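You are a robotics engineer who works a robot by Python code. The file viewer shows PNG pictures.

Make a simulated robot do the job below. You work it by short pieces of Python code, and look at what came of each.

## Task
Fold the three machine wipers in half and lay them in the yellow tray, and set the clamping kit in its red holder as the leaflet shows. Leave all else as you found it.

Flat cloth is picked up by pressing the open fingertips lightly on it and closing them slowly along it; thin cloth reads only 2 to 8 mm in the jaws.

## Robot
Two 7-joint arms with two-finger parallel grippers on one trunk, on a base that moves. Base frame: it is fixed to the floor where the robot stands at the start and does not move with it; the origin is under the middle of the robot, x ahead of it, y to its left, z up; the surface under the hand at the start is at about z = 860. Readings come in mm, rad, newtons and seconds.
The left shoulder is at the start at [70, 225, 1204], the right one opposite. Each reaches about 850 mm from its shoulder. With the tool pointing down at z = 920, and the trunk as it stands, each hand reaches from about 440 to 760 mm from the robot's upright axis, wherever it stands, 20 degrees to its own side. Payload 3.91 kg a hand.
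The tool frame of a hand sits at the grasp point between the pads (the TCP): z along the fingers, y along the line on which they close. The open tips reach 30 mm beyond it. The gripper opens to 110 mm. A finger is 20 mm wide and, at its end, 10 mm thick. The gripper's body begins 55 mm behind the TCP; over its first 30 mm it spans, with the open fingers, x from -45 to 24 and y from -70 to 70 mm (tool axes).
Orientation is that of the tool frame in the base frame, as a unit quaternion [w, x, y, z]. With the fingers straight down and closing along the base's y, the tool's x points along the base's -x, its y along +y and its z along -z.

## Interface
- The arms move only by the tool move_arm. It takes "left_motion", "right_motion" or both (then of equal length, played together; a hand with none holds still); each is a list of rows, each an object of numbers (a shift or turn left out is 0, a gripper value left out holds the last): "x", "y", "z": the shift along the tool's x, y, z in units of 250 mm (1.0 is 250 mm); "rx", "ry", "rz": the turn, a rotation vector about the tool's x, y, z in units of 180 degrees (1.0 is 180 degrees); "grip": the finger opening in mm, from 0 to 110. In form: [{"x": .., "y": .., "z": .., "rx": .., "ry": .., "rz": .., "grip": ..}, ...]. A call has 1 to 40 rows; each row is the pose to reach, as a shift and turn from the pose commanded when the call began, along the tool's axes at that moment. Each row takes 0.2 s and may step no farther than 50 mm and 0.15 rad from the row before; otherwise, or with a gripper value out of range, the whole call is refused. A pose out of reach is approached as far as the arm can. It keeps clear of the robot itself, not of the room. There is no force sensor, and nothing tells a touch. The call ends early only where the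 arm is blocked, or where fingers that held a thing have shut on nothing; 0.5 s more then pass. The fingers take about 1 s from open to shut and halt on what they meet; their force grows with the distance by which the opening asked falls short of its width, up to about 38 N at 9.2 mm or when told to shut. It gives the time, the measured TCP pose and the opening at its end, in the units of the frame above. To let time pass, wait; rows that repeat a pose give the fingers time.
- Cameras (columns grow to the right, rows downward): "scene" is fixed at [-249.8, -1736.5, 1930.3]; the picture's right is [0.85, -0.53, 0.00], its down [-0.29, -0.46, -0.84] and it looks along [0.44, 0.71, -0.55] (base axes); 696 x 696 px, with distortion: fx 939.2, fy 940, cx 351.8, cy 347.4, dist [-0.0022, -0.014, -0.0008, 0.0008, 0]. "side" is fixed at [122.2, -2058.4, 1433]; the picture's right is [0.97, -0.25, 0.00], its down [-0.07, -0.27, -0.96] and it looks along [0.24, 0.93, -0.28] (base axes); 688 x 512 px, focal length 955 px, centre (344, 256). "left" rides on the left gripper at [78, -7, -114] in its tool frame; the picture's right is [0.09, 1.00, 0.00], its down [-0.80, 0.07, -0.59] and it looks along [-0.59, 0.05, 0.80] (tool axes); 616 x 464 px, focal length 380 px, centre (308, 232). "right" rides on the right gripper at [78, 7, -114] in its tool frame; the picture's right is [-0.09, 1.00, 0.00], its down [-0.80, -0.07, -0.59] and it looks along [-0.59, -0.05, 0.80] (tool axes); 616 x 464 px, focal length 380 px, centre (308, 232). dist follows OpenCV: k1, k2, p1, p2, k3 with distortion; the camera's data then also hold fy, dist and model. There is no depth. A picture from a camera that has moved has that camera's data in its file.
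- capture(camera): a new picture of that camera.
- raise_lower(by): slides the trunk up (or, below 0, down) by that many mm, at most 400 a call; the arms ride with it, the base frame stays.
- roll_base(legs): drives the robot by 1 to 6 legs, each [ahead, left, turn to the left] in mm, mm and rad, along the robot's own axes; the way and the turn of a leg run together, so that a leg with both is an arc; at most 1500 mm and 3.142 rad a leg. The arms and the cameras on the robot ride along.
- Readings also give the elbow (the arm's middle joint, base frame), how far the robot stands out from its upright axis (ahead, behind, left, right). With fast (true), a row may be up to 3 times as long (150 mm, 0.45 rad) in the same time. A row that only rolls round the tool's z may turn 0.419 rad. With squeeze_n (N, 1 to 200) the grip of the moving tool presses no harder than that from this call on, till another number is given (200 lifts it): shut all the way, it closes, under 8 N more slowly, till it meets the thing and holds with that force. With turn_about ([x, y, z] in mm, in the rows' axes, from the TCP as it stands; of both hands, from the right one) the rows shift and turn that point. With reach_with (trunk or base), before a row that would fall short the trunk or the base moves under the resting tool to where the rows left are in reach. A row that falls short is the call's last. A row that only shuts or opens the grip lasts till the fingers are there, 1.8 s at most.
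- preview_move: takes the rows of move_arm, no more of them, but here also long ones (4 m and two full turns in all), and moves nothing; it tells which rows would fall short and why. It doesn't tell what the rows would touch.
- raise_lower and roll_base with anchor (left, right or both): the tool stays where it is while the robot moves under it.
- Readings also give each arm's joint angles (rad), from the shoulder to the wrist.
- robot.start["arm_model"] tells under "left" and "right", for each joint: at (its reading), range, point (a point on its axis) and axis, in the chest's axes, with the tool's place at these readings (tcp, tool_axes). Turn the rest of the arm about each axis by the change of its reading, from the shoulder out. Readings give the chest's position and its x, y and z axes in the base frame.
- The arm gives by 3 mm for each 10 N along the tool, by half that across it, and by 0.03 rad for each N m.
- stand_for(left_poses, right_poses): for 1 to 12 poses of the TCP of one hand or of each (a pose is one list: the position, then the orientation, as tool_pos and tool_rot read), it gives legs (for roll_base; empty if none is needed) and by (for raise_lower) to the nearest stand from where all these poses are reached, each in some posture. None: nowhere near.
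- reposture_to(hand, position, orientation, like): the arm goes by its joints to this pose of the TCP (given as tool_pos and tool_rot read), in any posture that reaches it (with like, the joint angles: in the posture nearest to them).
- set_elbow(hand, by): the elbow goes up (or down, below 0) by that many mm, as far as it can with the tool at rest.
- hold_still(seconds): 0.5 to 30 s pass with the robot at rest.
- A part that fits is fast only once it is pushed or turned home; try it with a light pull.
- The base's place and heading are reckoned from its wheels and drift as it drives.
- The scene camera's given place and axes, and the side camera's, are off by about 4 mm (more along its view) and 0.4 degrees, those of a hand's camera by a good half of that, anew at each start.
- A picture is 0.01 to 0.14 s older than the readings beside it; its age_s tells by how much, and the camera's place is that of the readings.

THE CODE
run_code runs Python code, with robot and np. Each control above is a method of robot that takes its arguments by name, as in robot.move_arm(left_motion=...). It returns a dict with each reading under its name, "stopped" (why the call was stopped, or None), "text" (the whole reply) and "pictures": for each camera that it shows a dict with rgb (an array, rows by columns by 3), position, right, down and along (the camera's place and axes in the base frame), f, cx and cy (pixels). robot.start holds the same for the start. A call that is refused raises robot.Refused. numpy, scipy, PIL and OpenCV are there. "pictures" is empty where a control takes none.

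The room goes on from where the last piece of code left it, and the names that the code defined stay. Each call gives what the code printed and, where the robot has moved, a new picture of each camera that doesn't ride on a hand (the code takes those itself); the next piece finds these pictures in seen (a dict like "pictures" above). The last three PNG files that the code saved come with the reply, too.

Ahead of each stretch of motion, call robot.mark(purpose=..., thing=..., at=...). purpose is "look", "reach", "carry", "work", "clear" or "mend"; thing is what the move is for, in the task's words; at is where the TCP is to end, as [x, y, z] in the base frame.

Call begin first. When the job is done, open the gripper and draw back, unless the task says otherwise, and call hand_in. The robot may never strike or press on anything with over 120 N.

Request:
begin()

```text
The code runs in /workdir/runs/start0.
time: 0.0
left_tool_pos: [372.6, -47.8, 1039.4]
left_tool_rot: [-0.001, -0.001, 1.0, 0.001]
left_opening: 110.0
left_joint angles: [2.627, -0.079, -2.239, 1.941, -0.487, 0.745, -2.634]
left_elbow: [227.0, 186.0, 1457.0]
right_tool_pos: [348.5, -375.7, 1073.9]
right_tool_rot: [-0.001, 0.001, 1.0, 0.001]
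right_opening: 110.0
right_joint angles: [0.127, 2.253, -0.009, 2.206, -1.227, 0.611, 2.269]
right_elbow: [66.0, -458.0, 1394.0]
trunk travel left (down, up): [-699.0, 241.0]
robot x, y, heading: [0.4, -4.0, 0.005]
stands out: [420.0, 260.0, 280.0, 540.0]
chest position: [3.4, -2.3, 1203.6]
chest axes: [[1.0, 0.0, -0.0028], [0.0, 1.0, 0.0019], [0.0028, -0.0019, 1.0]]
at 0 s; pictures: scene, side
```

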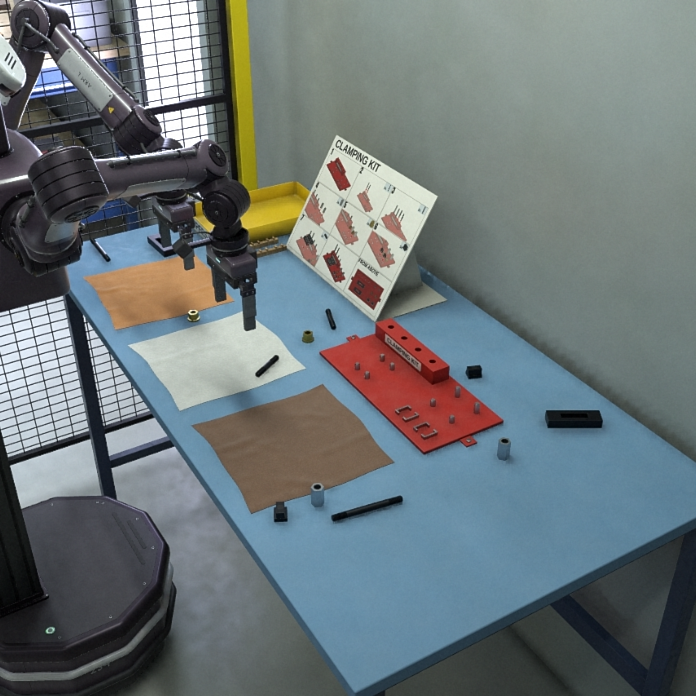

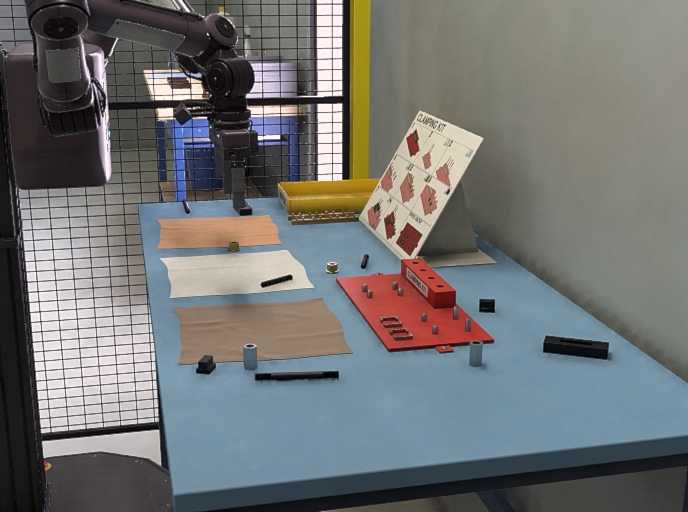

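```python
import numpy as np, cv2, json
from PIL import Image
print({k:(v if k not in('pictures','arm_model','text') else '...') for k,v in robot.start.items()})
print(robot.start['arm_model'])
P={}
for c in ['scene','side','left','right']:
    r=robot.capture(camera=c)
    P[c]=r['pictures'][c]
    print(c,{k:v for k,v in P[c].items() if k!='rgb'})
def save(a,name,s=1):
    im=Image.fromarray(a)
    if s!=1: im=im.resize((int(im.width*s),int(im.height*s)),Image.LANCZOS)
    im.save(name)
save(P['left']['rgb'],'l.png',1.5);save(P['right']['rgb'],'r.png',1.5)
save(P['scene']['rgb'][120:330,270:460],'leaf.png',5)
```

```text
{'stopped': None, 'text': '...', 'time': 0.0, 'left_tool_pos': [372.6, -47.8, 1039.4], 'left_tool_rot': [-0.001, -0.001, 1.0, 0.001], 'left_opening': 110.0, 'left_joint angles': [2.627, -0.079, -2.239, 1.941, -0.487, 0.745, -2.634], 'left_elbow': [227.0, 186.0, 1457.0], 'right_tool_pos': [348.5, -375.7, 1073.9], 'right_tool_rot': [-0.001, 0.001, 1.0, 0.001], 'right_opening': 110.0, 'right_joint angles': [0.127, 2.253, -0.009, 2.206, -1.227, 0.611, 2.269], 'right_elbow': [66.0, -458.0, 1394.0], 'trunk travel left (down, up)': [-699.0, 241.0], 'robot x, y, heading': [0.4, -4.0, 0.005], 'stands out': [420.0, 260.0, 280.0, 540.0], 'chest position': [3.4, -2.3, 1203.6], 'chest axes': [[1.0, 0.0, -0.0028], [0.0, 1.0, 0.0019], [0.0028, -0.0019, 1.0]], 'pictures': '...', 'arm_model': '...'}
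{'left': {'at': [2.62759, -0.07837, -2.23943, 1.94133, -0.4873, 0.74543, -2.63353], 'range': [[-1.15192, 2.96706], [-0.40143, 2.56563], [-2.56563, 2.56563], [0.03491, 2.51327], [-1.46608, 1.46608], [-2.00713, 2.00713], [-3.00197, 3.00197]], 'point': [[66.6, 157.3, 0.1], [66.6, 227.3, -0.1], [110.5, 220.4, 78.2], [223.1, 188.7, 253.7], [321.2, -18.5, 83.2], [365.9, -43.3, 28.3], [366.2, -43.5, -26.7]], 'axis': [[0.0, -1.0, 0.0019], [-0.8721, 0.001, 0.4893], [-0.4878, 0.0767, -0.8696], [0.7081, 0.6174, -0.3427], [-0.6396, 0.355, -0.6818], [0.4855, 0.8743, -0.0002], [-0.0041, 0.0025, 1.0]], 'slides': [False, False, False, False, False, False, False], 'tcp': [366.7, -43.8, -161.7], 'tool_axes': [[-1.0, -0.0011, -0.0041], [-0.0011, 1.0, -0.0025], [0.0041, -0.0025, -1.0]]}, 'right': {'at': [0.12776, 2.25374, -0.0089, 2.20645, -1.22766, 0.61121, 2.26858], 'range': [[-1.15192, 2.96706], [-0.40143, 2.56563], [-2.56563, 2.56563], [0.03491, 2.51327], [-1.46608, 1.46608], [-2.00713, 2.00713], [-3.00197, 3.00197]], 'point': [[66.6, -152.7, 0.7], [66.6, -222.7, 0.8], [59.2, -292.4, 57.3], [61.8, -455.1, 191.5], [313.7, -337.8, 125.2], [341.6, -371.0, 64.0], [341.8, -371.2, 9.0]], 'axis': [[0.0, -1.0, 0.0019], [-0.9915, -0.0002, -0.1302], [-0.0822, -0.7745, 0.6273], [-0.0922, 0.6326, 0.769], [0.5231, -0.6264, 0.578], [0.7669, 0.6418, 0.0015], [0.0043, -0.0029, -1.0]], 'slides': [False, False, False, False, False, False, False], 'tcp': [342.4, -371.5, -126.0], 'tool_axes': [[-1.0, 0.001, -0.0043], [0.001, 1.0, -0.0029], [0.0043, -0.0029, -1.0]]}}
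scene {'position': array([ -249.8, -1736.5,  1930.3]), 'right': array([ 0.8496, -0.5274,  0.    ]), 'down': array([-0.288 , -0.464 , -0.8377]), 'along': array([ 0.4418,  0.7118, -0.5461]), 'f': 939.2, 'cx': 351.8, 'cy': 347.4, 'fy': 940.0, 'dist': array([-0.0022, -0.014 , -0.0008,  0.0008,  0.    ]), 'model': 'radial', 'age_s': 0.088}
side {'position': array([  122.2, -2058.4,  1433. ]), 'right': array([ 0.9685, -0.2488,  0.    ]), 'down': array([-0.07  , -0.2725, -0.9596]), 'along': array([ 0.2388,  0.9294, -0.2813]), 'f': 955.4, 'cx': 344.0, 'cy': 256.0, 'age_s': 0.084}
left {'position': array([ 295.5,  -54.3, 1153.1]), 'right': array([-0.0884,  0.9961,  0.0014]), 'down': array([0.8024, 0.0703, 0.5925]), 'along': array([ 0.5902,  0.0535, -0.8056]), 'f': 380.4, 'cx': 308.0, 'cy': 232.0, 'age_s': 0.051}
right {'position': array([ 270.9, -368.6, 1188.9]), 'right': array([8.95e-02, 9.96e-01, 7.00e-04]), 'down': array([ 0.8023, -0.0726,  0.5924]), 'along': array([ 0.5901, -0.0525, -0.8056]), 'f': 380.4, 'cx': 308.0, 'cy': 232.0, 'age_s': 0.019}
at 0 s; pictures: l.png, r.png, leaf.png
```

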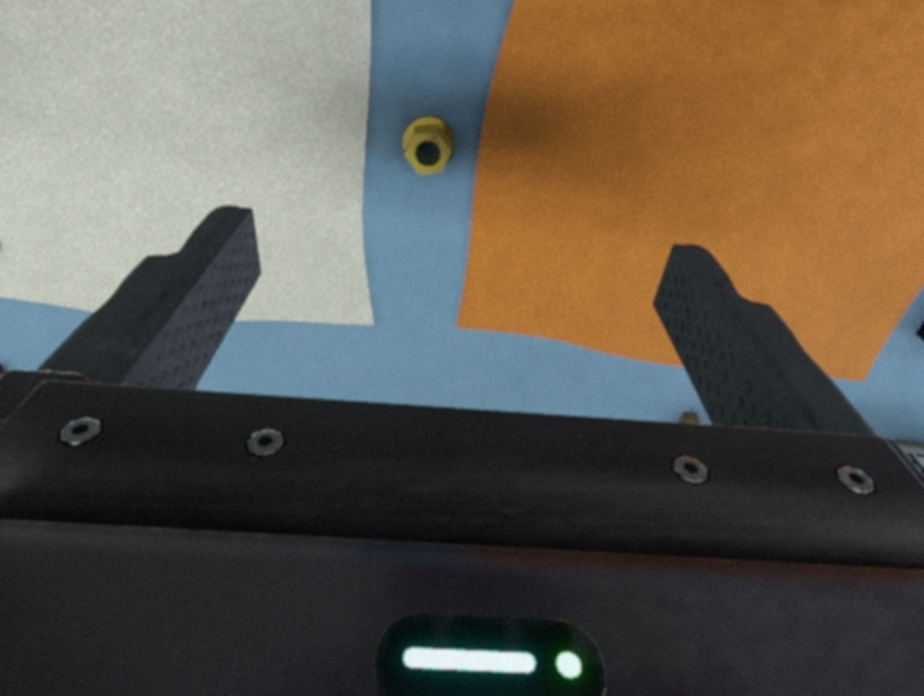

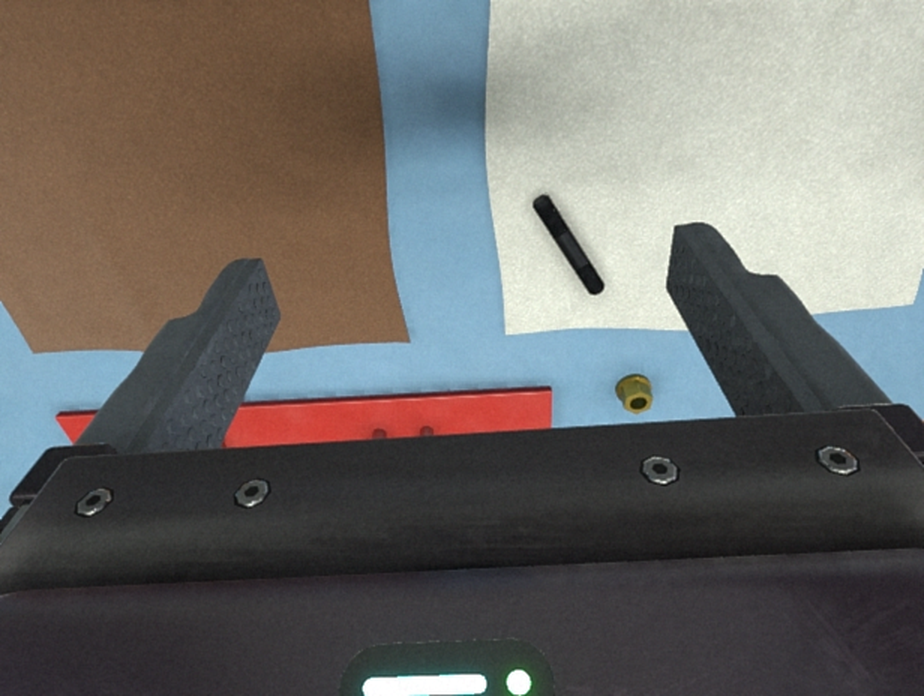

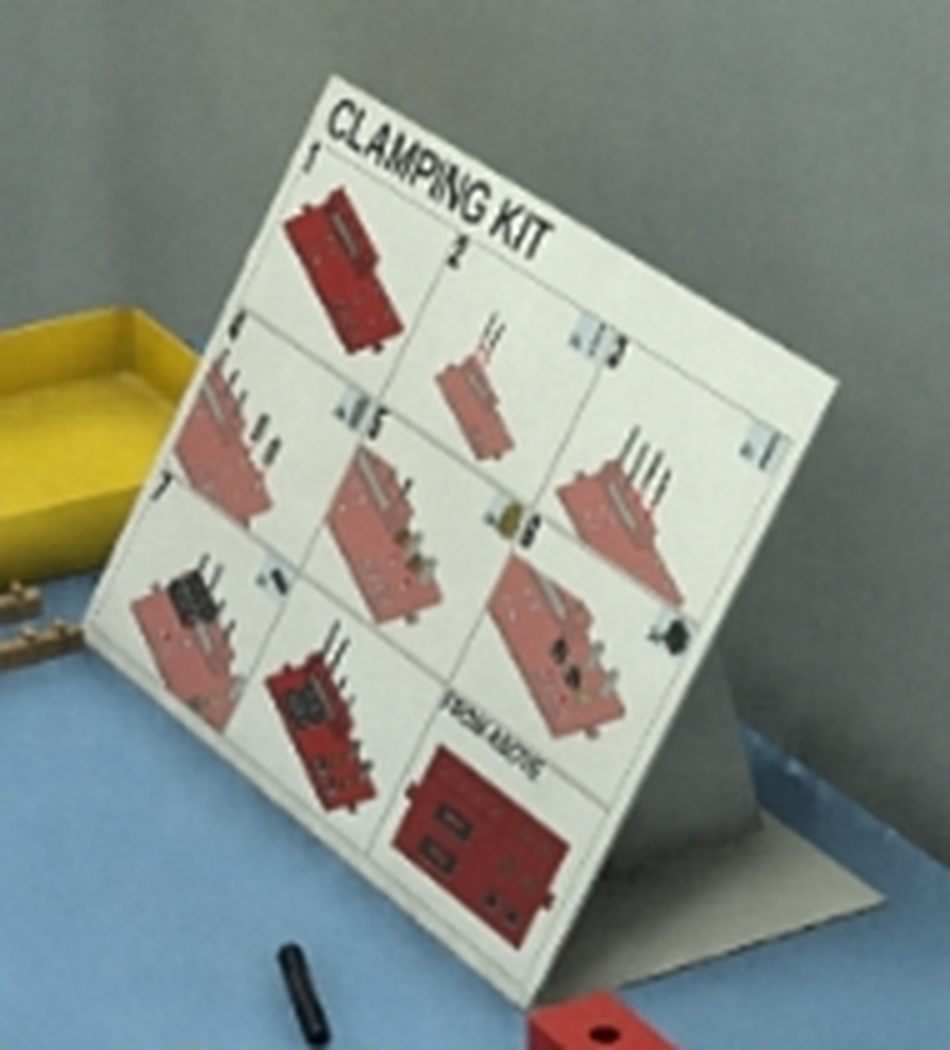

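```python
save(P['scene']['rgb'][160:360,50:350],'a.png',4)
save(P['scene']['rgb'][290:540,240:620],'b.png',3.4)
save(P['side']['rgb'][160:400,130:630],'c.png',3)
```

```text
at 0 s; pictures: a.png, b.png, c.png
```

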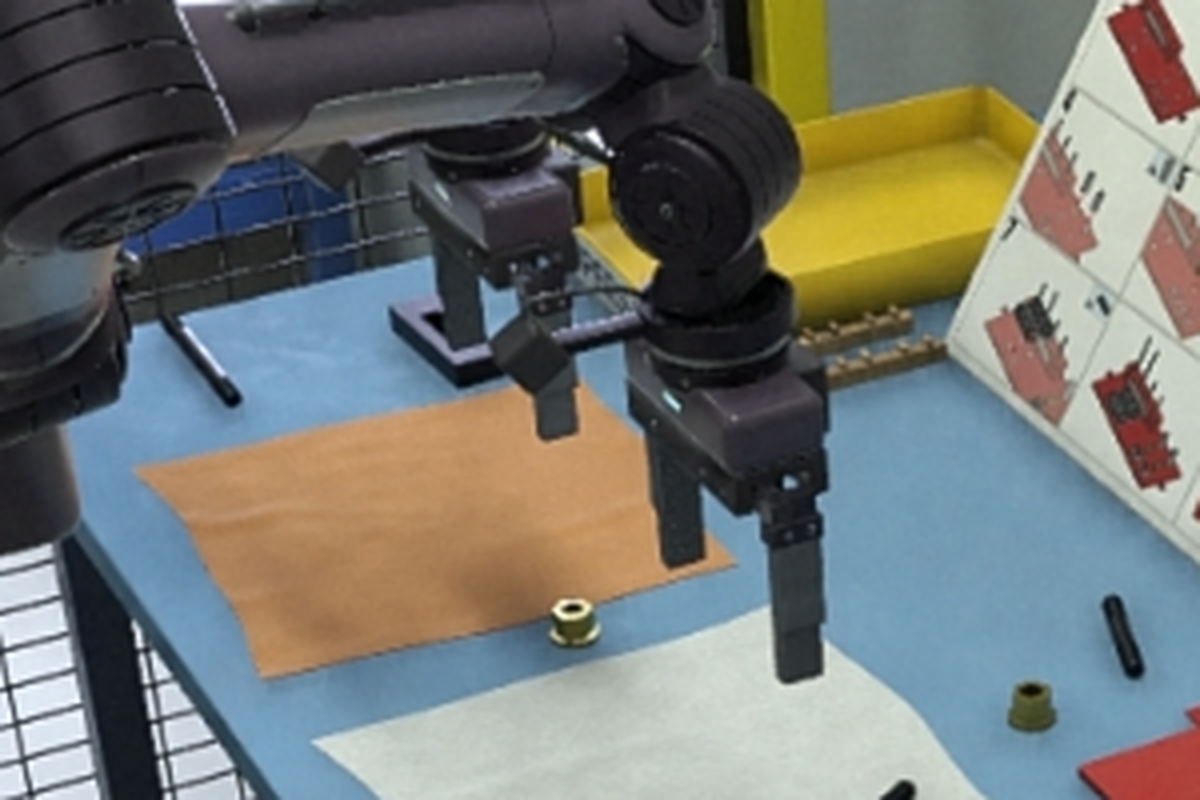

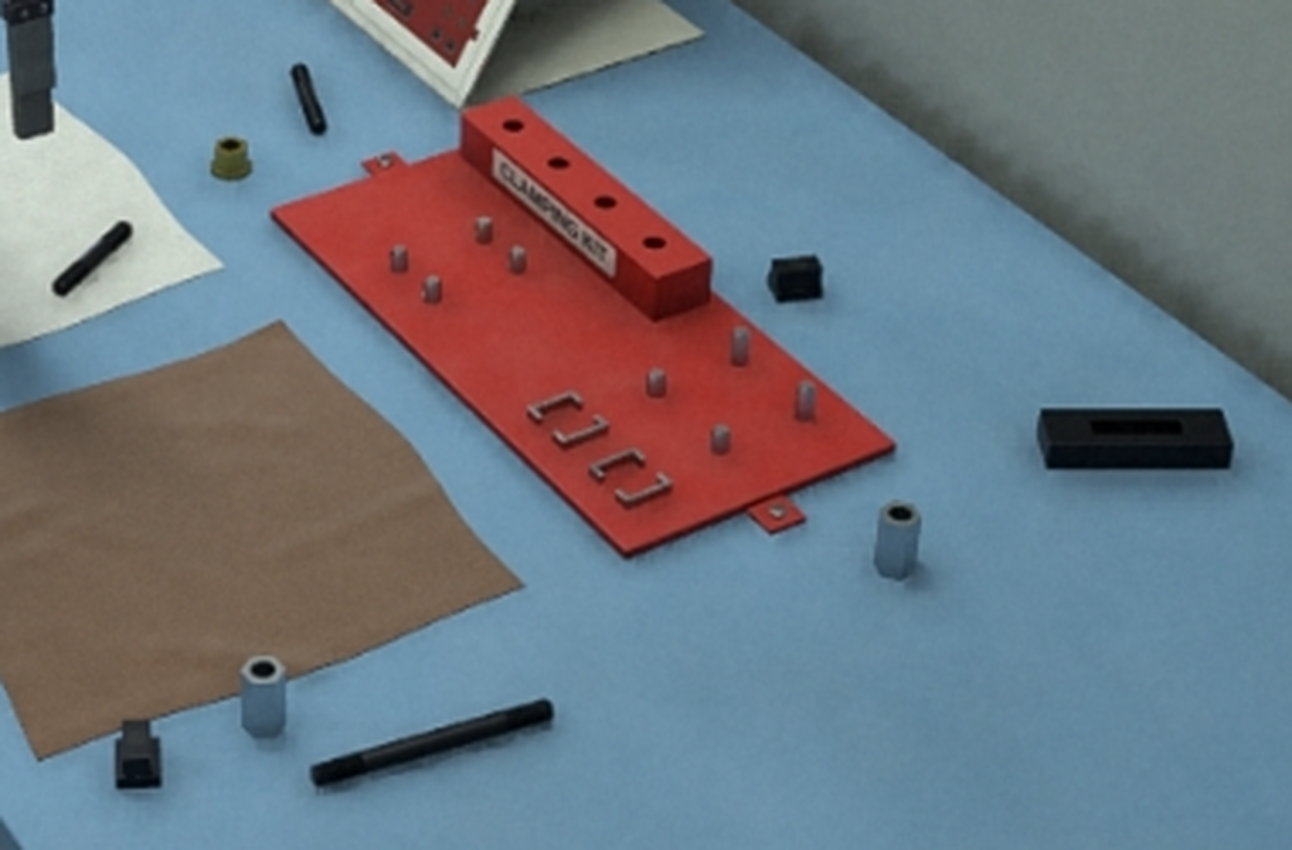

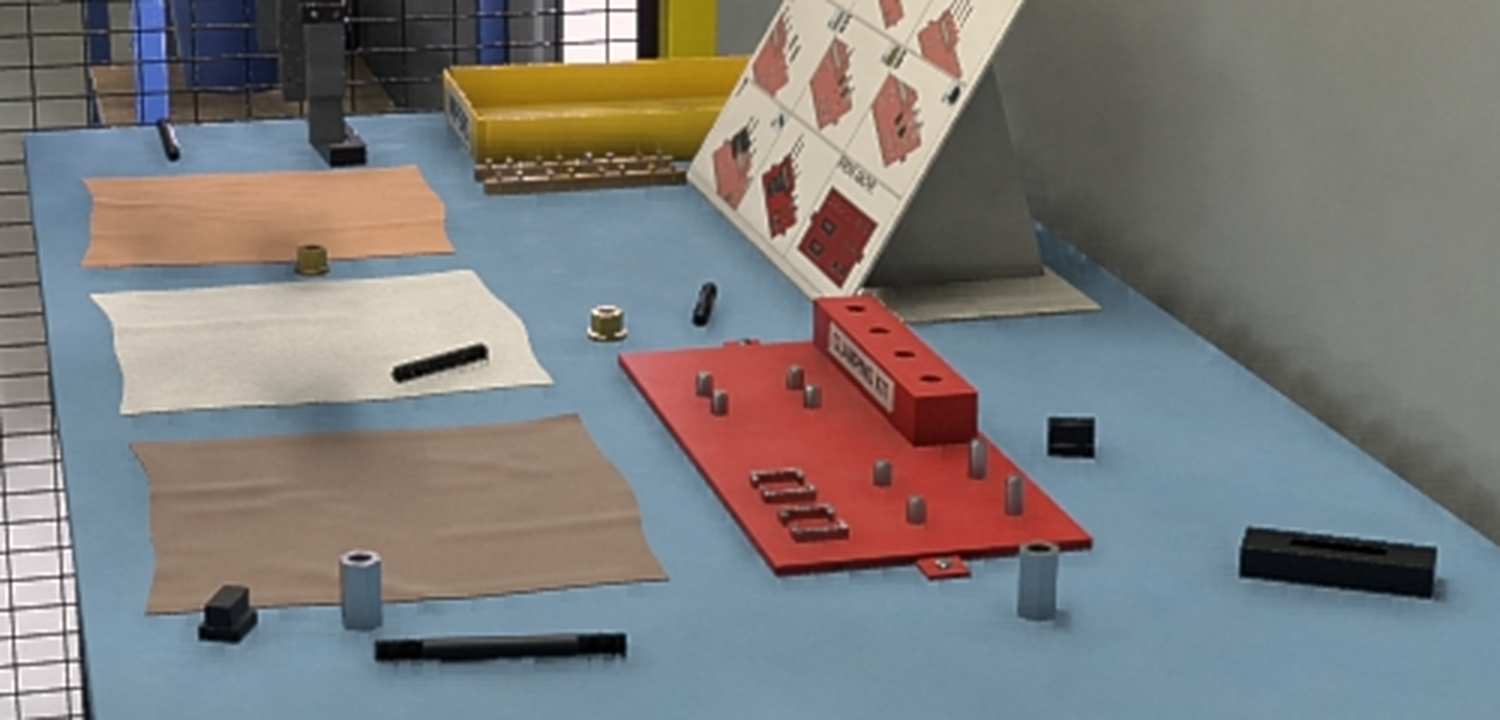

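```python
def ray(p,u,v):
    if 'dist' in p:
        K=np.array([[p['f'],0,p['cx']],[0,p.get('fy',p['f']),p['cy']],[0,0,1]])
        x,y=cv2.undistortPoints(np.array([[[u,v]]],float),K,np.array(p['dist']))[0,0]
    else:
        x,y=(u-p['cx'])/p['f'],(v-p['cy'])/p['f']
    d=p['along']+x*p['right']+y*p['down']
    return np.array(p['position'],float),d/np.linalg.norm(d)
def hit(p,u,v,z):
    o,d=ray(p,u,v); return o+d*(z-o[2])/d[2]
def proj(p,X):
    X=np.asarray(X,float)-p['position']
    zc=X@p['along']; x=X@p['right']/zc; y=X@p['down']/zc
    if 'dist' in p:
        k1,k2,p1,p2,k3=p['dist']; r2=x*x+y*y; s=1+k1*r2+k2*r2**2+k3*r2**3
        x,y=x*s+2*p1*x*y+p2*(r2+2*x*x), y*s+p1*(r2+2*y*y)+2*p2*x*y
    return np.stack([p['cx']+p['f']*x,p['cy']+p.get('fy',p['f'])*y],-1)
def tri(*obs):
    A=np.zeros((3,3));b=np.zeros(3);rs=[]
    for p,u,v in obs:
        o,d=ray(p,u,v);M=np.eye(3)-np.outer(d,d);A+=M;b+=M@o;rs.append((M,o))
    X=np.linalg.solve(A,b)
    return X,[round(float(np.linalg.norm(M@(X-o))),1) for M,o in rs]
def topview(p,x0,x1,y0,y1,z,s=1.0,grid=50):
    # picture: up = +x, left = +y
    xs=np.arange(x1,x0,-1/s); ys=np.arange(y1,y0,-1/s)
    X,Y=np.meshgrid(xs,ys,indexing='ij')
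    uv=proj(p,np.stack([X,Y,np.full_like(X,z)],-1)).astype(np.float32)
    im=cv2.remap(p['rgb'],uv[...,0],uv[...,1],cv2.INTER_CUBIC)
    im=np.ascontiguousarray(im)
    if grid:
        ov=im.copy()
        for x in np.arange(np.ceil(x0/grid)*grid,x1,grid):
            r=int(round((x1-x)*s)); cv2.line(ov,(0,r),(im.shape[1],r),(255,255,255),1)
        for y in np.arange(np.ceil(y0/grid)*grid,y1,grid):
            c=int(round((y1-y)*s)); cv2.line(ov,(c,0),(c,im.shape[0]),(255,255,255),1)
        im=cv2.addWeighted(ov,0.25,im,0.75,0)
        for x in np.arange(np.ceil(x0/grid)*grid,x1,grid):
            r=int(round((x1-x)*s)); cv2.putText(im,str(int(x)),(2,r-2),0,0.4,(255,255,0),1)
        for y in np.arange(np.ceil(y0/grid)*grid,y1,grid):
            c=int(round((y1-y)*s)); cv2.putText(im,str(int(y)),(c+2,12),0,0.4,(255,255,0),1)
    return im
sc,sd=P['scene'],P['side']
A=lambda u,v:(sc,50+u/4-.375,160+v/4-.375)
B=lambda u,v:(sc,240+u/3.4-.35,290+v/3.4-.35)
C=lambda u,v:(sd,130+u/3-.33,160+v/3-.33)
for n,o in dict(br1=(B(283,321),C(578,414)),br2=(B(524,586),C(668,579)),br3=(B(40,759),C(147,613)),wh1=(B(222,266),C(552,383)),or1=(A(136,469),C(82,179)),or2=(A(262,679),C(83,267)),or3=(A(736,565),C(454,253)),
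  red1=(B(272,212),C(619,355)),red2=(B(626,551),C(777,568)),red3=(B(895,445),C(1091,541))).items():
    print(n,tri(*o))
print(tri((P['right'],409/1.5,342/1.5),B(283,321)), tri((P['right'],506/1.5,335/1.5),B(222,266)),tri((P['left'],458/1.5,326/1.5),A(736,565)))
save(topview(sc,100,1000,-1150,600,860,0.9),'top.png')
# leaflet
src=np.float32([[333,75],[839,381],[527,1008],[85,637]])/5+np.float32([270,120])-0.4
H=cv2.getPerspectiveTransform(src,np.float32([[0,0],[1200,0],[1200,1100],[0,1100]]))
save(cv2.warpPerspective(sc['rgb'],H,(1200,1100),flags=cv2.INTER_CUBIC),'leaf.png')
```

```text
br1 (array([ 500.12832495, -421.84736131,  859.33174976]), [1.3, 1.3])
br2 (array([ 486.82593652, -690.72336612,  857.39706428]), [0.6, 0.6])
br3 (array([ 214.15018567, -677.32884233,  860.71294818]), [1.1, 1.1])
wh1 (array([ 499.58056828, -350.78729954,  856.88445497]), [1.4, 1.4])
or1 (array([241.62183843, 254.28701795, 859.62828301]), [2.5, 2.5])
or2 (array([224.75335284,  -6.55516165, 857.87873949]), [2.9, 2.9])
or3 (array([496.2934107 , -28.66016124, 855.89708137]), [2.3, 2.3])
red1 (array([ 550.22021221, -323.86298877,  863.12501747]), [1.8, 1.8])
red2 (array([ 544.67557914, -699.78512245,  861.64030162]), [0.2, 0.2])
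red3 (array([ 722.89920853, -702.8856852 ,  860.97371731]), [0.0, 0.0])
(array([ 498.26521271, -426.24094572,  863.32291723]), [2.1, 2.1]) (array([ 496.89984003, -358.37077301,  863.73551029]), [3.1, 3.1]) (array([490.98892617, -38.91477268, 861.65753309]), [1.2, 1.2])
at 0 s; pictures: top.png, leaf.png
```

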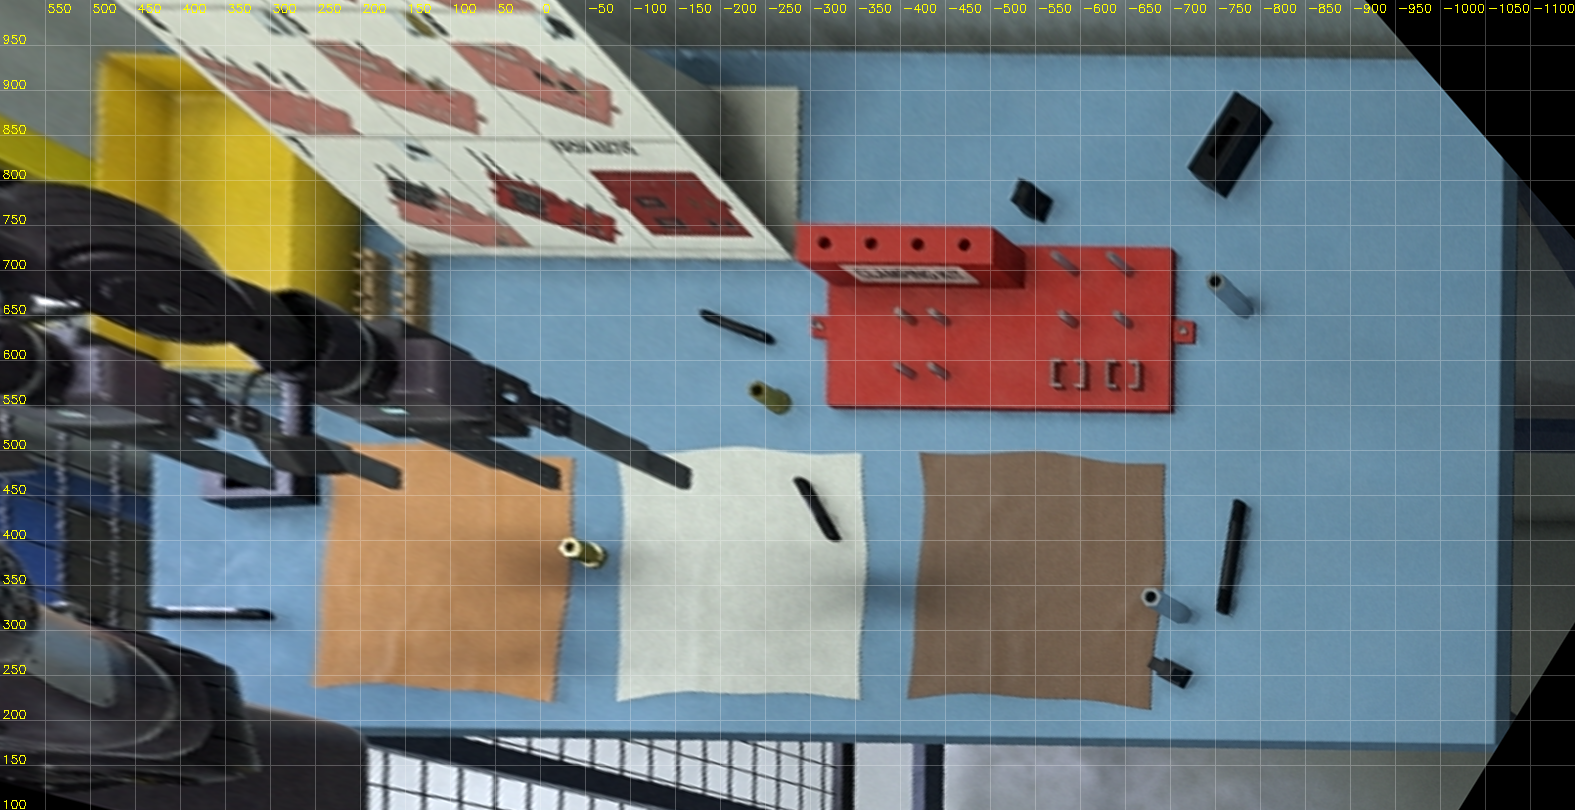

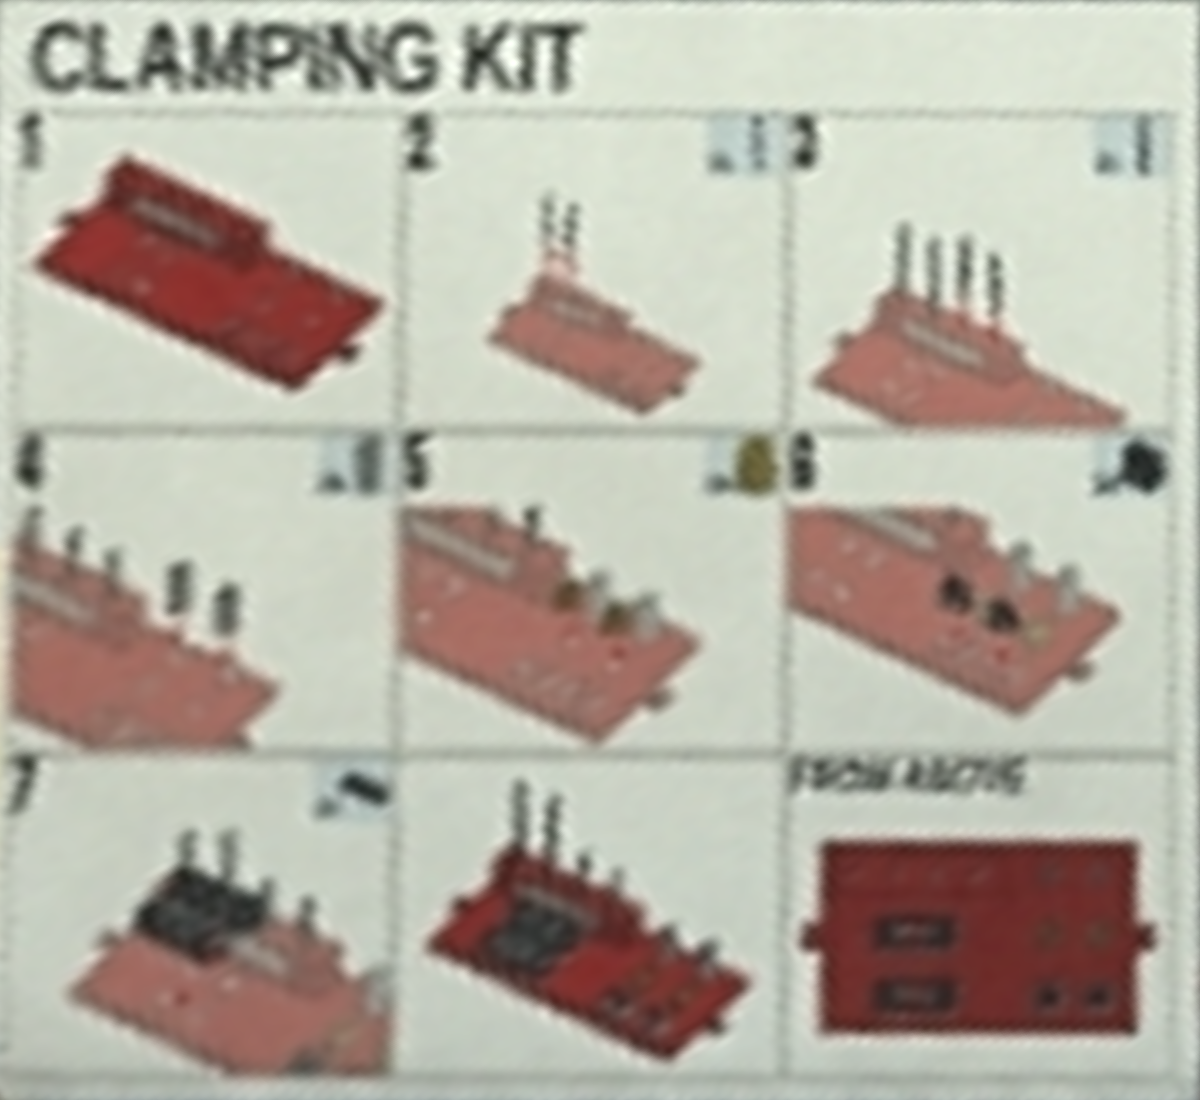

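```python
def crop(p,u0,v0,u1,v1,s,step=10):
    a=p['rgb'][v0:v1,u0:u1]
    im=cv2.resize(a,None,fx=s,fy=s,interpolation=cv2.INTER_CUBIC)
    for u in range(int(np.ceil(u0/step)*step),u1,step):
        c=int((u-u0+.5)*s); cv2.line(im,(c,0),(c,8),(255,255,0),1); cv2.putText(im,str(u),(c-12,20),0,0.38,(255,255,0),1)
    for v in range(int(np.ceil(v0/step)*step),v1,step):
        r=int((v-v0+.5)*s); cv2.line(im,(0,r),(8,r),(255,255,0),1); cv2.putText(im,str(v),(10,r+4),0,0.38,(255,255,0),1)
    return im
save(crop(sc,140,165,330,270,7),'a.png')
save(crop(sd,220,160,420,240,7),'b.png')
save(np.hstack([crop(sc,0,150,230,696,2,50)[:1024],crop(sd,0,0,250,512,2,50)]),'c.png')
```

```text
at 0 s; pictures: a.png, b.png, c.png
```

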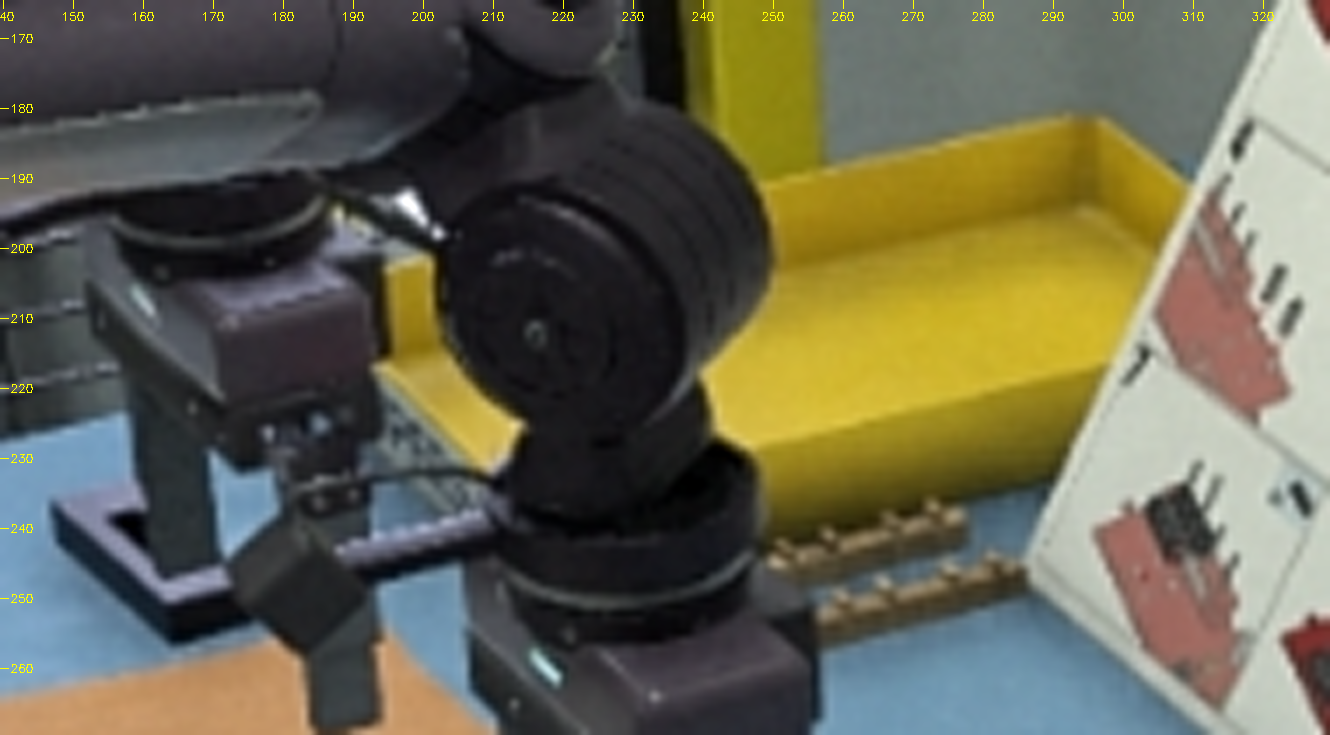

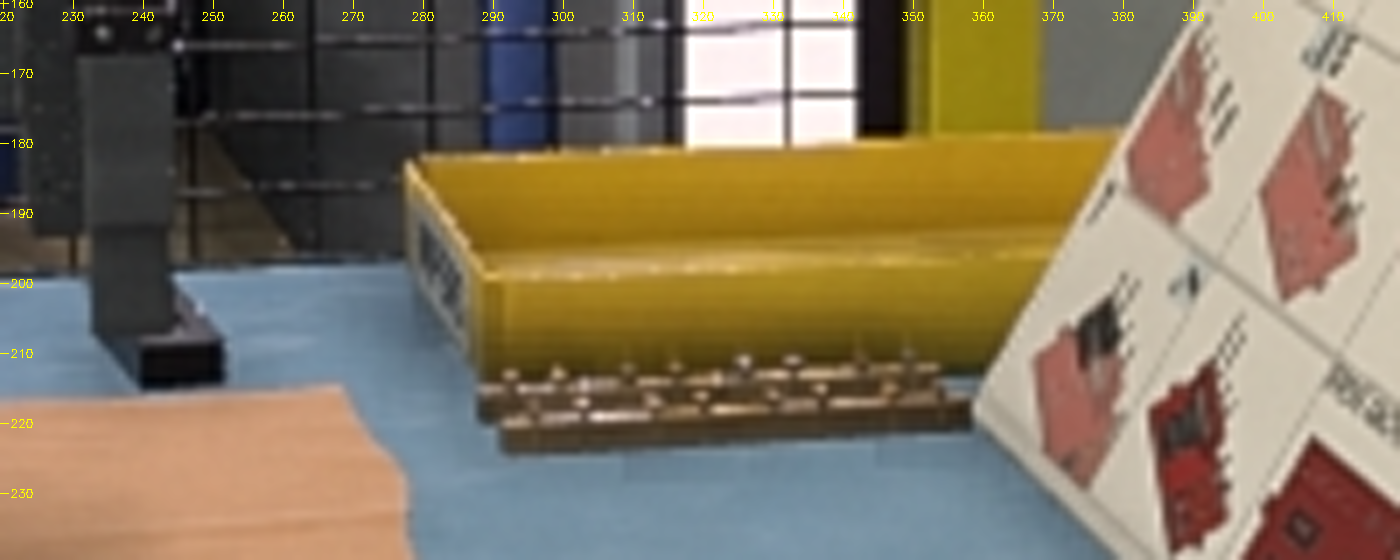

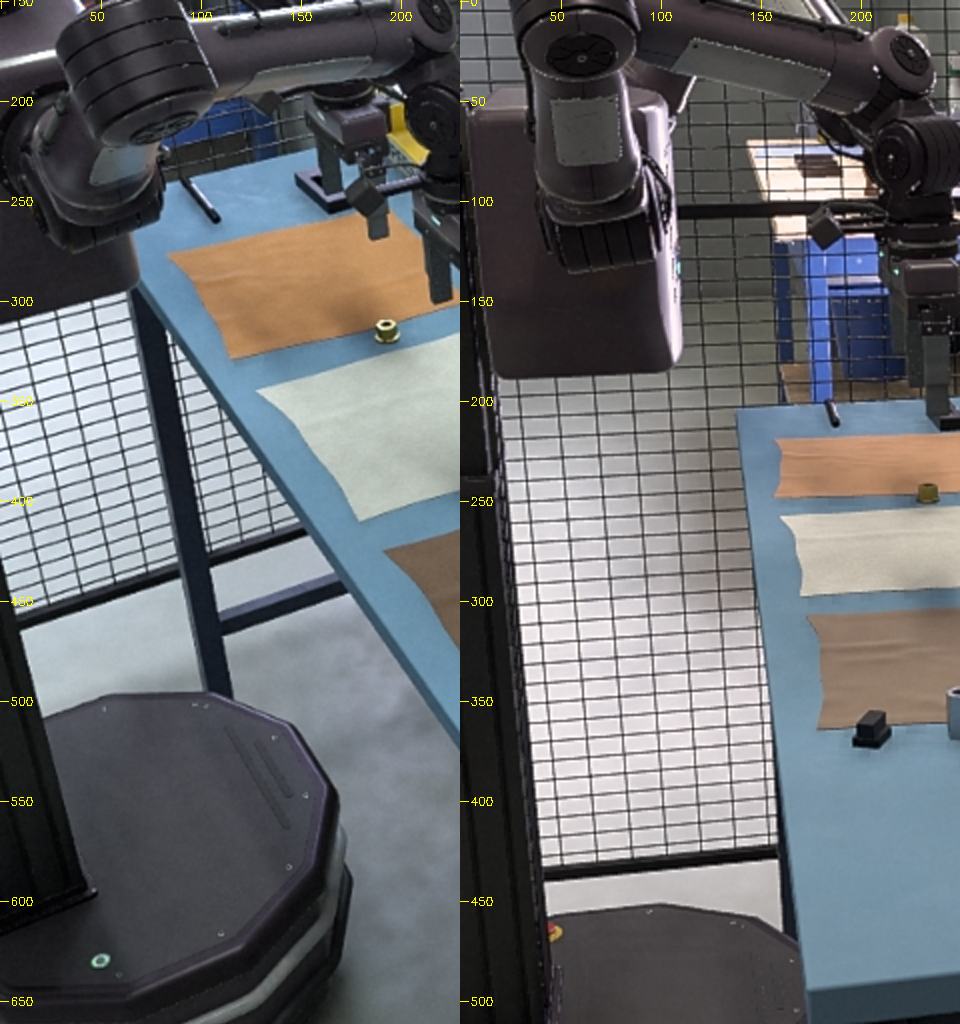

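```python
np.set_printoptions(precision=1,suppress=True,linewidth=160)
print('tray near-front bottom',hit(sd,289,215,860),'far-front bottom',hit(sd,279,197,860))
for z in (895,900,905):
    print(z,'near-front',hit(sd,289,198.5,z),'far-front',hit(sd,278.5,182.5,z),'far rear',hit(sc,295.5,181,z),'near rim',hit(sc,298,216,z),hit(sc,248,228,z),'far rim',hit(sc,249,191,z), hit(sc,309,191,z))
print('floor far rear',hit(sc,295,194,863),'near bottom',hit(sc,289,233.5,860))
print('leaflet',tri((sc,270+333/5,120+75/5),(sd,418,111)),tri((sc,270+839/5,120+381/5),(sd,483,138)),tri((sc,287,247.4),(sd,359,219)),hit(sc,375.4,321.6,860))
print('chest bottom',[hit(sd,105,185,z) for z in (1000,1030,1060)])
print('column',[hit(sd,25,238,z) for z in (900,930,960)], [hit(sc,47,597,z) for z in (250,300,350)])
print('fence foot',hit(sd,100,428,100),hit(sc,50,450,100), tri((sc,247,190),(sd,360,175)))
print('leg',[hit(sc,97,400,z) for z in (400,450,500,550)])
print('table',hit(sd,139,204,860),hit(sd,174,495,860),hit(sc,355,692,860))
from scipy.spatial.transform import Rotation as Rot
from scipy.optimize import least_squares
AM=robot.start['arm_model']
def fk(h,q):
    m=AM[h]; R=np.eye(3); t=np.zeros(3); pts=[];axs=[]
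    for i in range(7):
        a=np.array(m['axis'][i]);a/=np.linalg.norm(a);p=np.array(m['point'][i])
        pts.append(R@p+t);axs.append(R@a)
        Ri=Rot.from_rotvec(a*(q[i]-m['at'][i])).as_matrix()
        t=R@(p-Ri@p)+t; R=R@Ri
    return R@np.array(m['tcp'])+t, R@np.array(m['tool_axes']).T, np.array(pts),np.array(axs)
for h in AM:
    p,R,pts,axs=fk(h,np.zeros(7)); print(h,p,'\n',R,'\n',pts,'\n',axs)
```

```text
tray near-front bottom [566.2 221.5 860. ] far-front bottom [579.6 427.1 860. ]
895 near-front [572.9 252.3 895. ] far-front [583.2 450.2 895. ] far rear [899.9 411.8 895. ] near rim [796.  210.6 895. ] [655.4 215.5 895. ] far rim [759.9 418.7 895. ] [898.  332.9 895. ]
900 near-front [568.7 230.8 900. ] far-front [578.9 426.9 900. ] far rear [894.4 401.4 900. ] near rim [790.9 201.2 900. ] [651. 206. 900.] far rim [755.  408.3 900. ] [892.5 322.9 900. ]
905 near-front [564.5 209.3 905. ] far-front [574.6 403.6 905. ] far rear [888.8 391.  905. ] near rim [785.9 191.8 905. ] [646.7 196.6 905. ] far rim [750.2 397.9 905. ] [887.  312.9 905. ]
floor far rear [890.4 399.5 863. ] near bottom [760.9 197.2 860. ]
leaflet (array([ 871.1,  138.7, 1119.5]), [0.4, 0.4]) (array([ 865.4, -282.8, 1120.6]), [0.9, 0.9]) (array([721.6, 132.7, 860.4]), [1.9, 1.9]) [ 714.  -281.2  860. ]
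chest bottom [array([ 125.8,   28.1, 1000. ]), array([ 125.5, -116.4, 1030. ]), array([ 125.3, -261. , 1060. ])]
column [array([-46.4,   2.2, 900. ]), array([ -36.9, -113.8,  930. ]), array([ -27.4, -229.8,  960. ])] [array([-55.7, -76.3, 250. ]), array([ -61.5, -125.7,  300. ]), array([ -67.3, -175.1,  350. ])]
fence foot [ 60.1 712.6 100. ] [143.1 647.9 100. ] (array([798.5, 470.8, 886.7]), [23.4, 23.4])
leg [array([253.2, 402.6, 400. ]), array([236.8, 332.7, 450. ]), array([220.3, 262.8, 500. ]), array([203.9, 192.9, 550. ])]
table [209.2 437.  860. ] [  176.  -1063.2   860. ] [  175.1 -1059.8   860. ]
left [  68.7  225.7 -850. ] 
 [[-1.  0.  0.]
 [ 0.  1. -0.]
 [-0. -0. -1.]] 
 [[  66.6  157.3    0.1]
 [  66.6  227.3    0. ]
 [  66.8  227.1  -90. ]
 [  87.3  226.7 -299.9]
 [  68.1  226.2 -585. ]
 [  68.3  226.  -660. ]
 [  68.4  225.9 -715. ]] 
 [[ 0. -1.  0.]
 [ 1.  0.  0.]
 [-0.  0.  1.]
 [-0. -1.  0.]
 [ 1.  0.  0.]
 [ 0. -1.  0.]
 [-0.  0.  1.]]
right [  69.1 -224.3 -849.2] 
 [[-1.  0.  0.]
 [ 0.  1. -0.]
 [-0. -0. -1.]] 
 [[  66.6 -152.7    0.7]
 [  66.6 -222.7    0.8]
 [  66.9 -222.9  -89.2]
 [  87.5 -223.4 -299.1]
 [  68.3 -223.9 -584.2]
 [  68.5 -224.1 -659.2]
 [  68.7 -224.1 -714.2]] 
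 [[ 0. -1.  0.]
 [-1.  0. -0.]
 [ 0. -0. -1.]
 [-0. -1.  0.]
 [-1.  0. -0.]
 [-0. -1.  0.]
 [ 0. -0. -1.]]
at 0 s; pictures: none, as the robot has not moved
```

```python
def q2R(q): return Rot.from_quat([q[1],q[2],q[3],q[0]]).as_matrix()
def R2q(R):
    x,y,z,w=Rot.from_matrix(R).as_quat(); return [float(w),float(x),float(y),float(z)]
r0=robot.capture(camera='left'); print({k:v for k,v in r0.items() if k!='pictures'})
print('same noise?',np.abs(r0['pictures']['left']['rgb'].astype(int)-P['left']['rgb']).mean())
np.set_printoptions(precision=4)
ims=[]
for h in ('left','right'):
    p=P[h]; T=np.array(robot.start[h+'_tool_pos']); R=q2R(robot.start[h+'_tool_rot'])
    print(h,R.T@(p['position']-T),R.T@p['right'],R.T@p['down'],R.T@p['along'])
    row=[]
    for sy in(-1,1):
        pts=np.array([[10,55*sy,30],[-10,55*sy,30],[10,65*sy,30],[10,55*sy,0],[-10,55*sy,0]])
        uv=proj(p,T+pts@R.T); print(uv.round(1).tolist())
        u0,v0=int(uv[0,0])-50,int(uv[0,1])-20
        im=crop(p,u0,v0,u0+100,v0+80,7)
        for u,v in uv: cv2.circle(im,(int((u-u0+.5)*7),int((v-v0+.5)*7)),3,(255,0,0),-1)
        row.append(im)
    ims.append(np.hstack(row))
save(np.vstack(ims),'a.png')
np.set_printoptions(precision=1)
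```

```text
{'stopped': None, 'text': 'taken', 'taken': ''}
same noise? 5.80365539632781
left [  77.3399   -6.1183 -113.5582] [0.0864 0.9963 0.0008] [-0.8014  0.0699 -0.594 ] [-0.5919  0.0507  0.8045]
[[172.6, 145.6], [178.4, 188.8], [147.3, 143.6], [147.2, 182.1], [156.0, 229.6]]
[[440.5, 167.1], [427.4, 207.4], [463.9, 169.0], [464.2, 205.9], [447.1, 249.7]]
right [  77.8441    7.1744 -114.8303] [-0.0875  0.9962  0.0011] [-0.8013 -0.0698 -0.5941] [-0.5918 -0.0529  0.8043]
[[175.2, 166.9], [188.2, 206.9], [152.0, 168.8], [151.5, 205.3], [168.6, 248.7]]
[[440.7, 145.5], [435.2, 188.4], [465.8, 143.5], [465.2, 181.6], [456.8, 228.8]]
at 0 s; pictures: a.png
```

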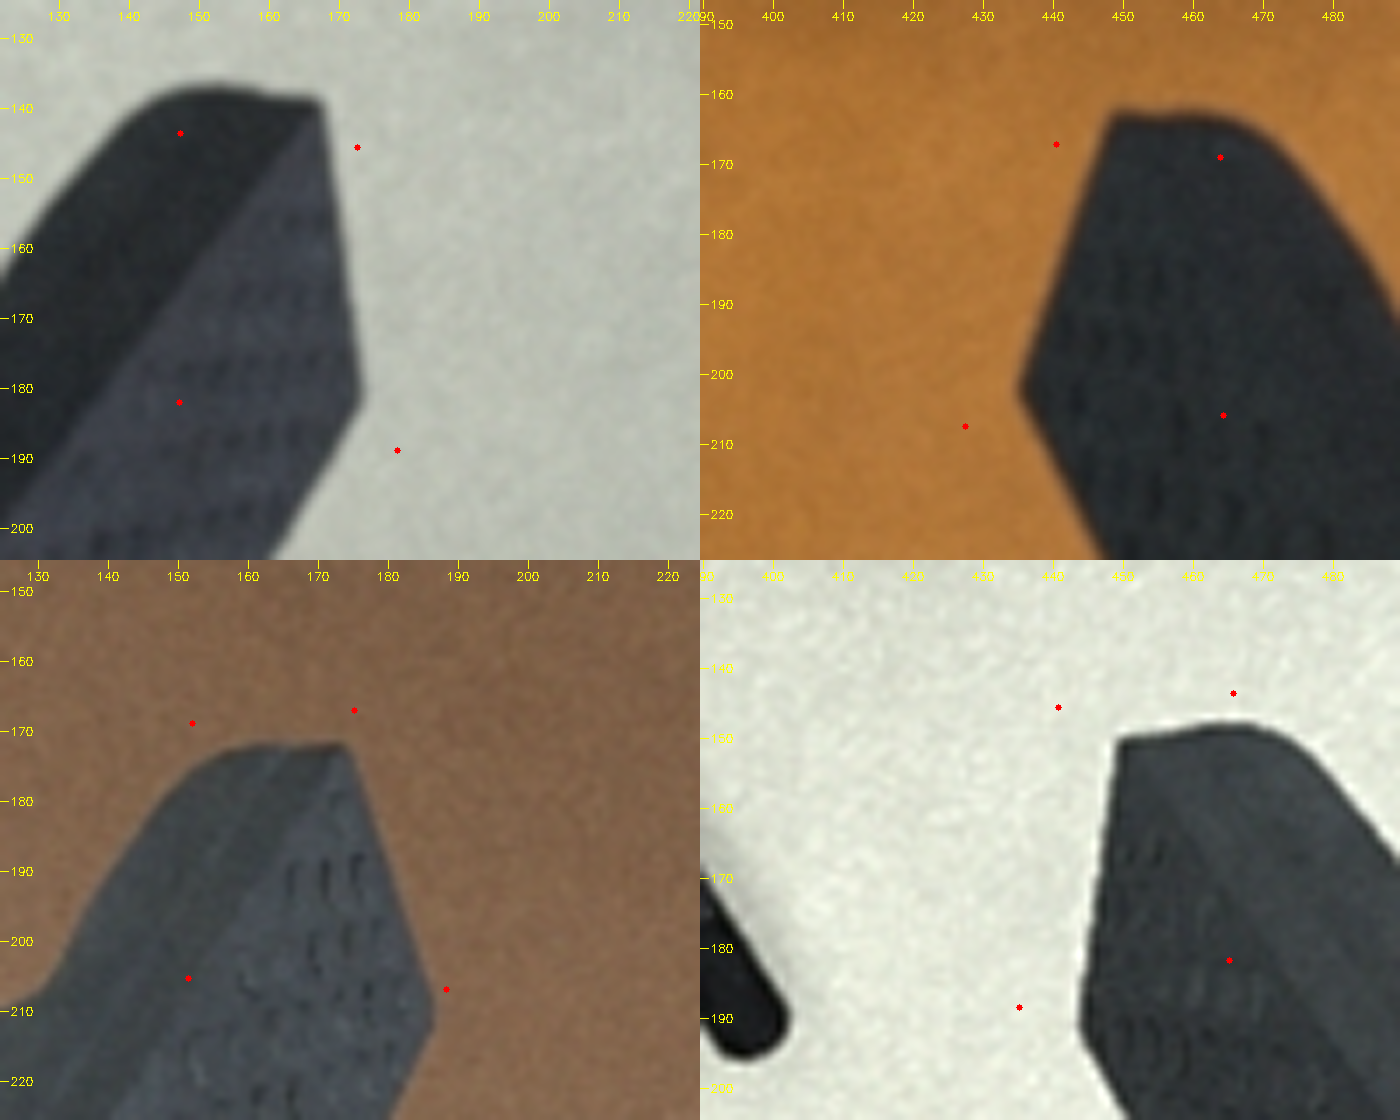

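```python
def snap(c,n=8):
    acc=None
    for i in range(n):
        p=robot.capture(camera=c)['pictures'][c]
        acc=p['rgb'].astype(float) if acc is None else acc+p['rgb']
    p=dict(p); p['rgbf']=acc/n; p['rgb']=np.clip(acc/n+.5,0,255).astype(np.uint8); return p
import time
t0=time.time()
S0={c:snap(c,16) for c in ('scene','side','left','right')}
print(time.time()-t0)
sc,sd=S0['scene'],S0['side']
def gam(a,g=0.6): return (255*(a/255.)**g).astype(np.uint8)
save(gam(topview(sc,200,920,-850,-150,860,1.8)),'a.png')
save(gam(topview(sc,200,600,-100,470,860,2.4)),'b.png')
save(cv2.warpPerspective(sc['rgb'],H,(1200,1100),flags=cv2.INTER_LANCZOS4),'leaf.png')
```

```text
21.59363842010498
at 0 s; pictures: a.png, b.png, leaf.png
```

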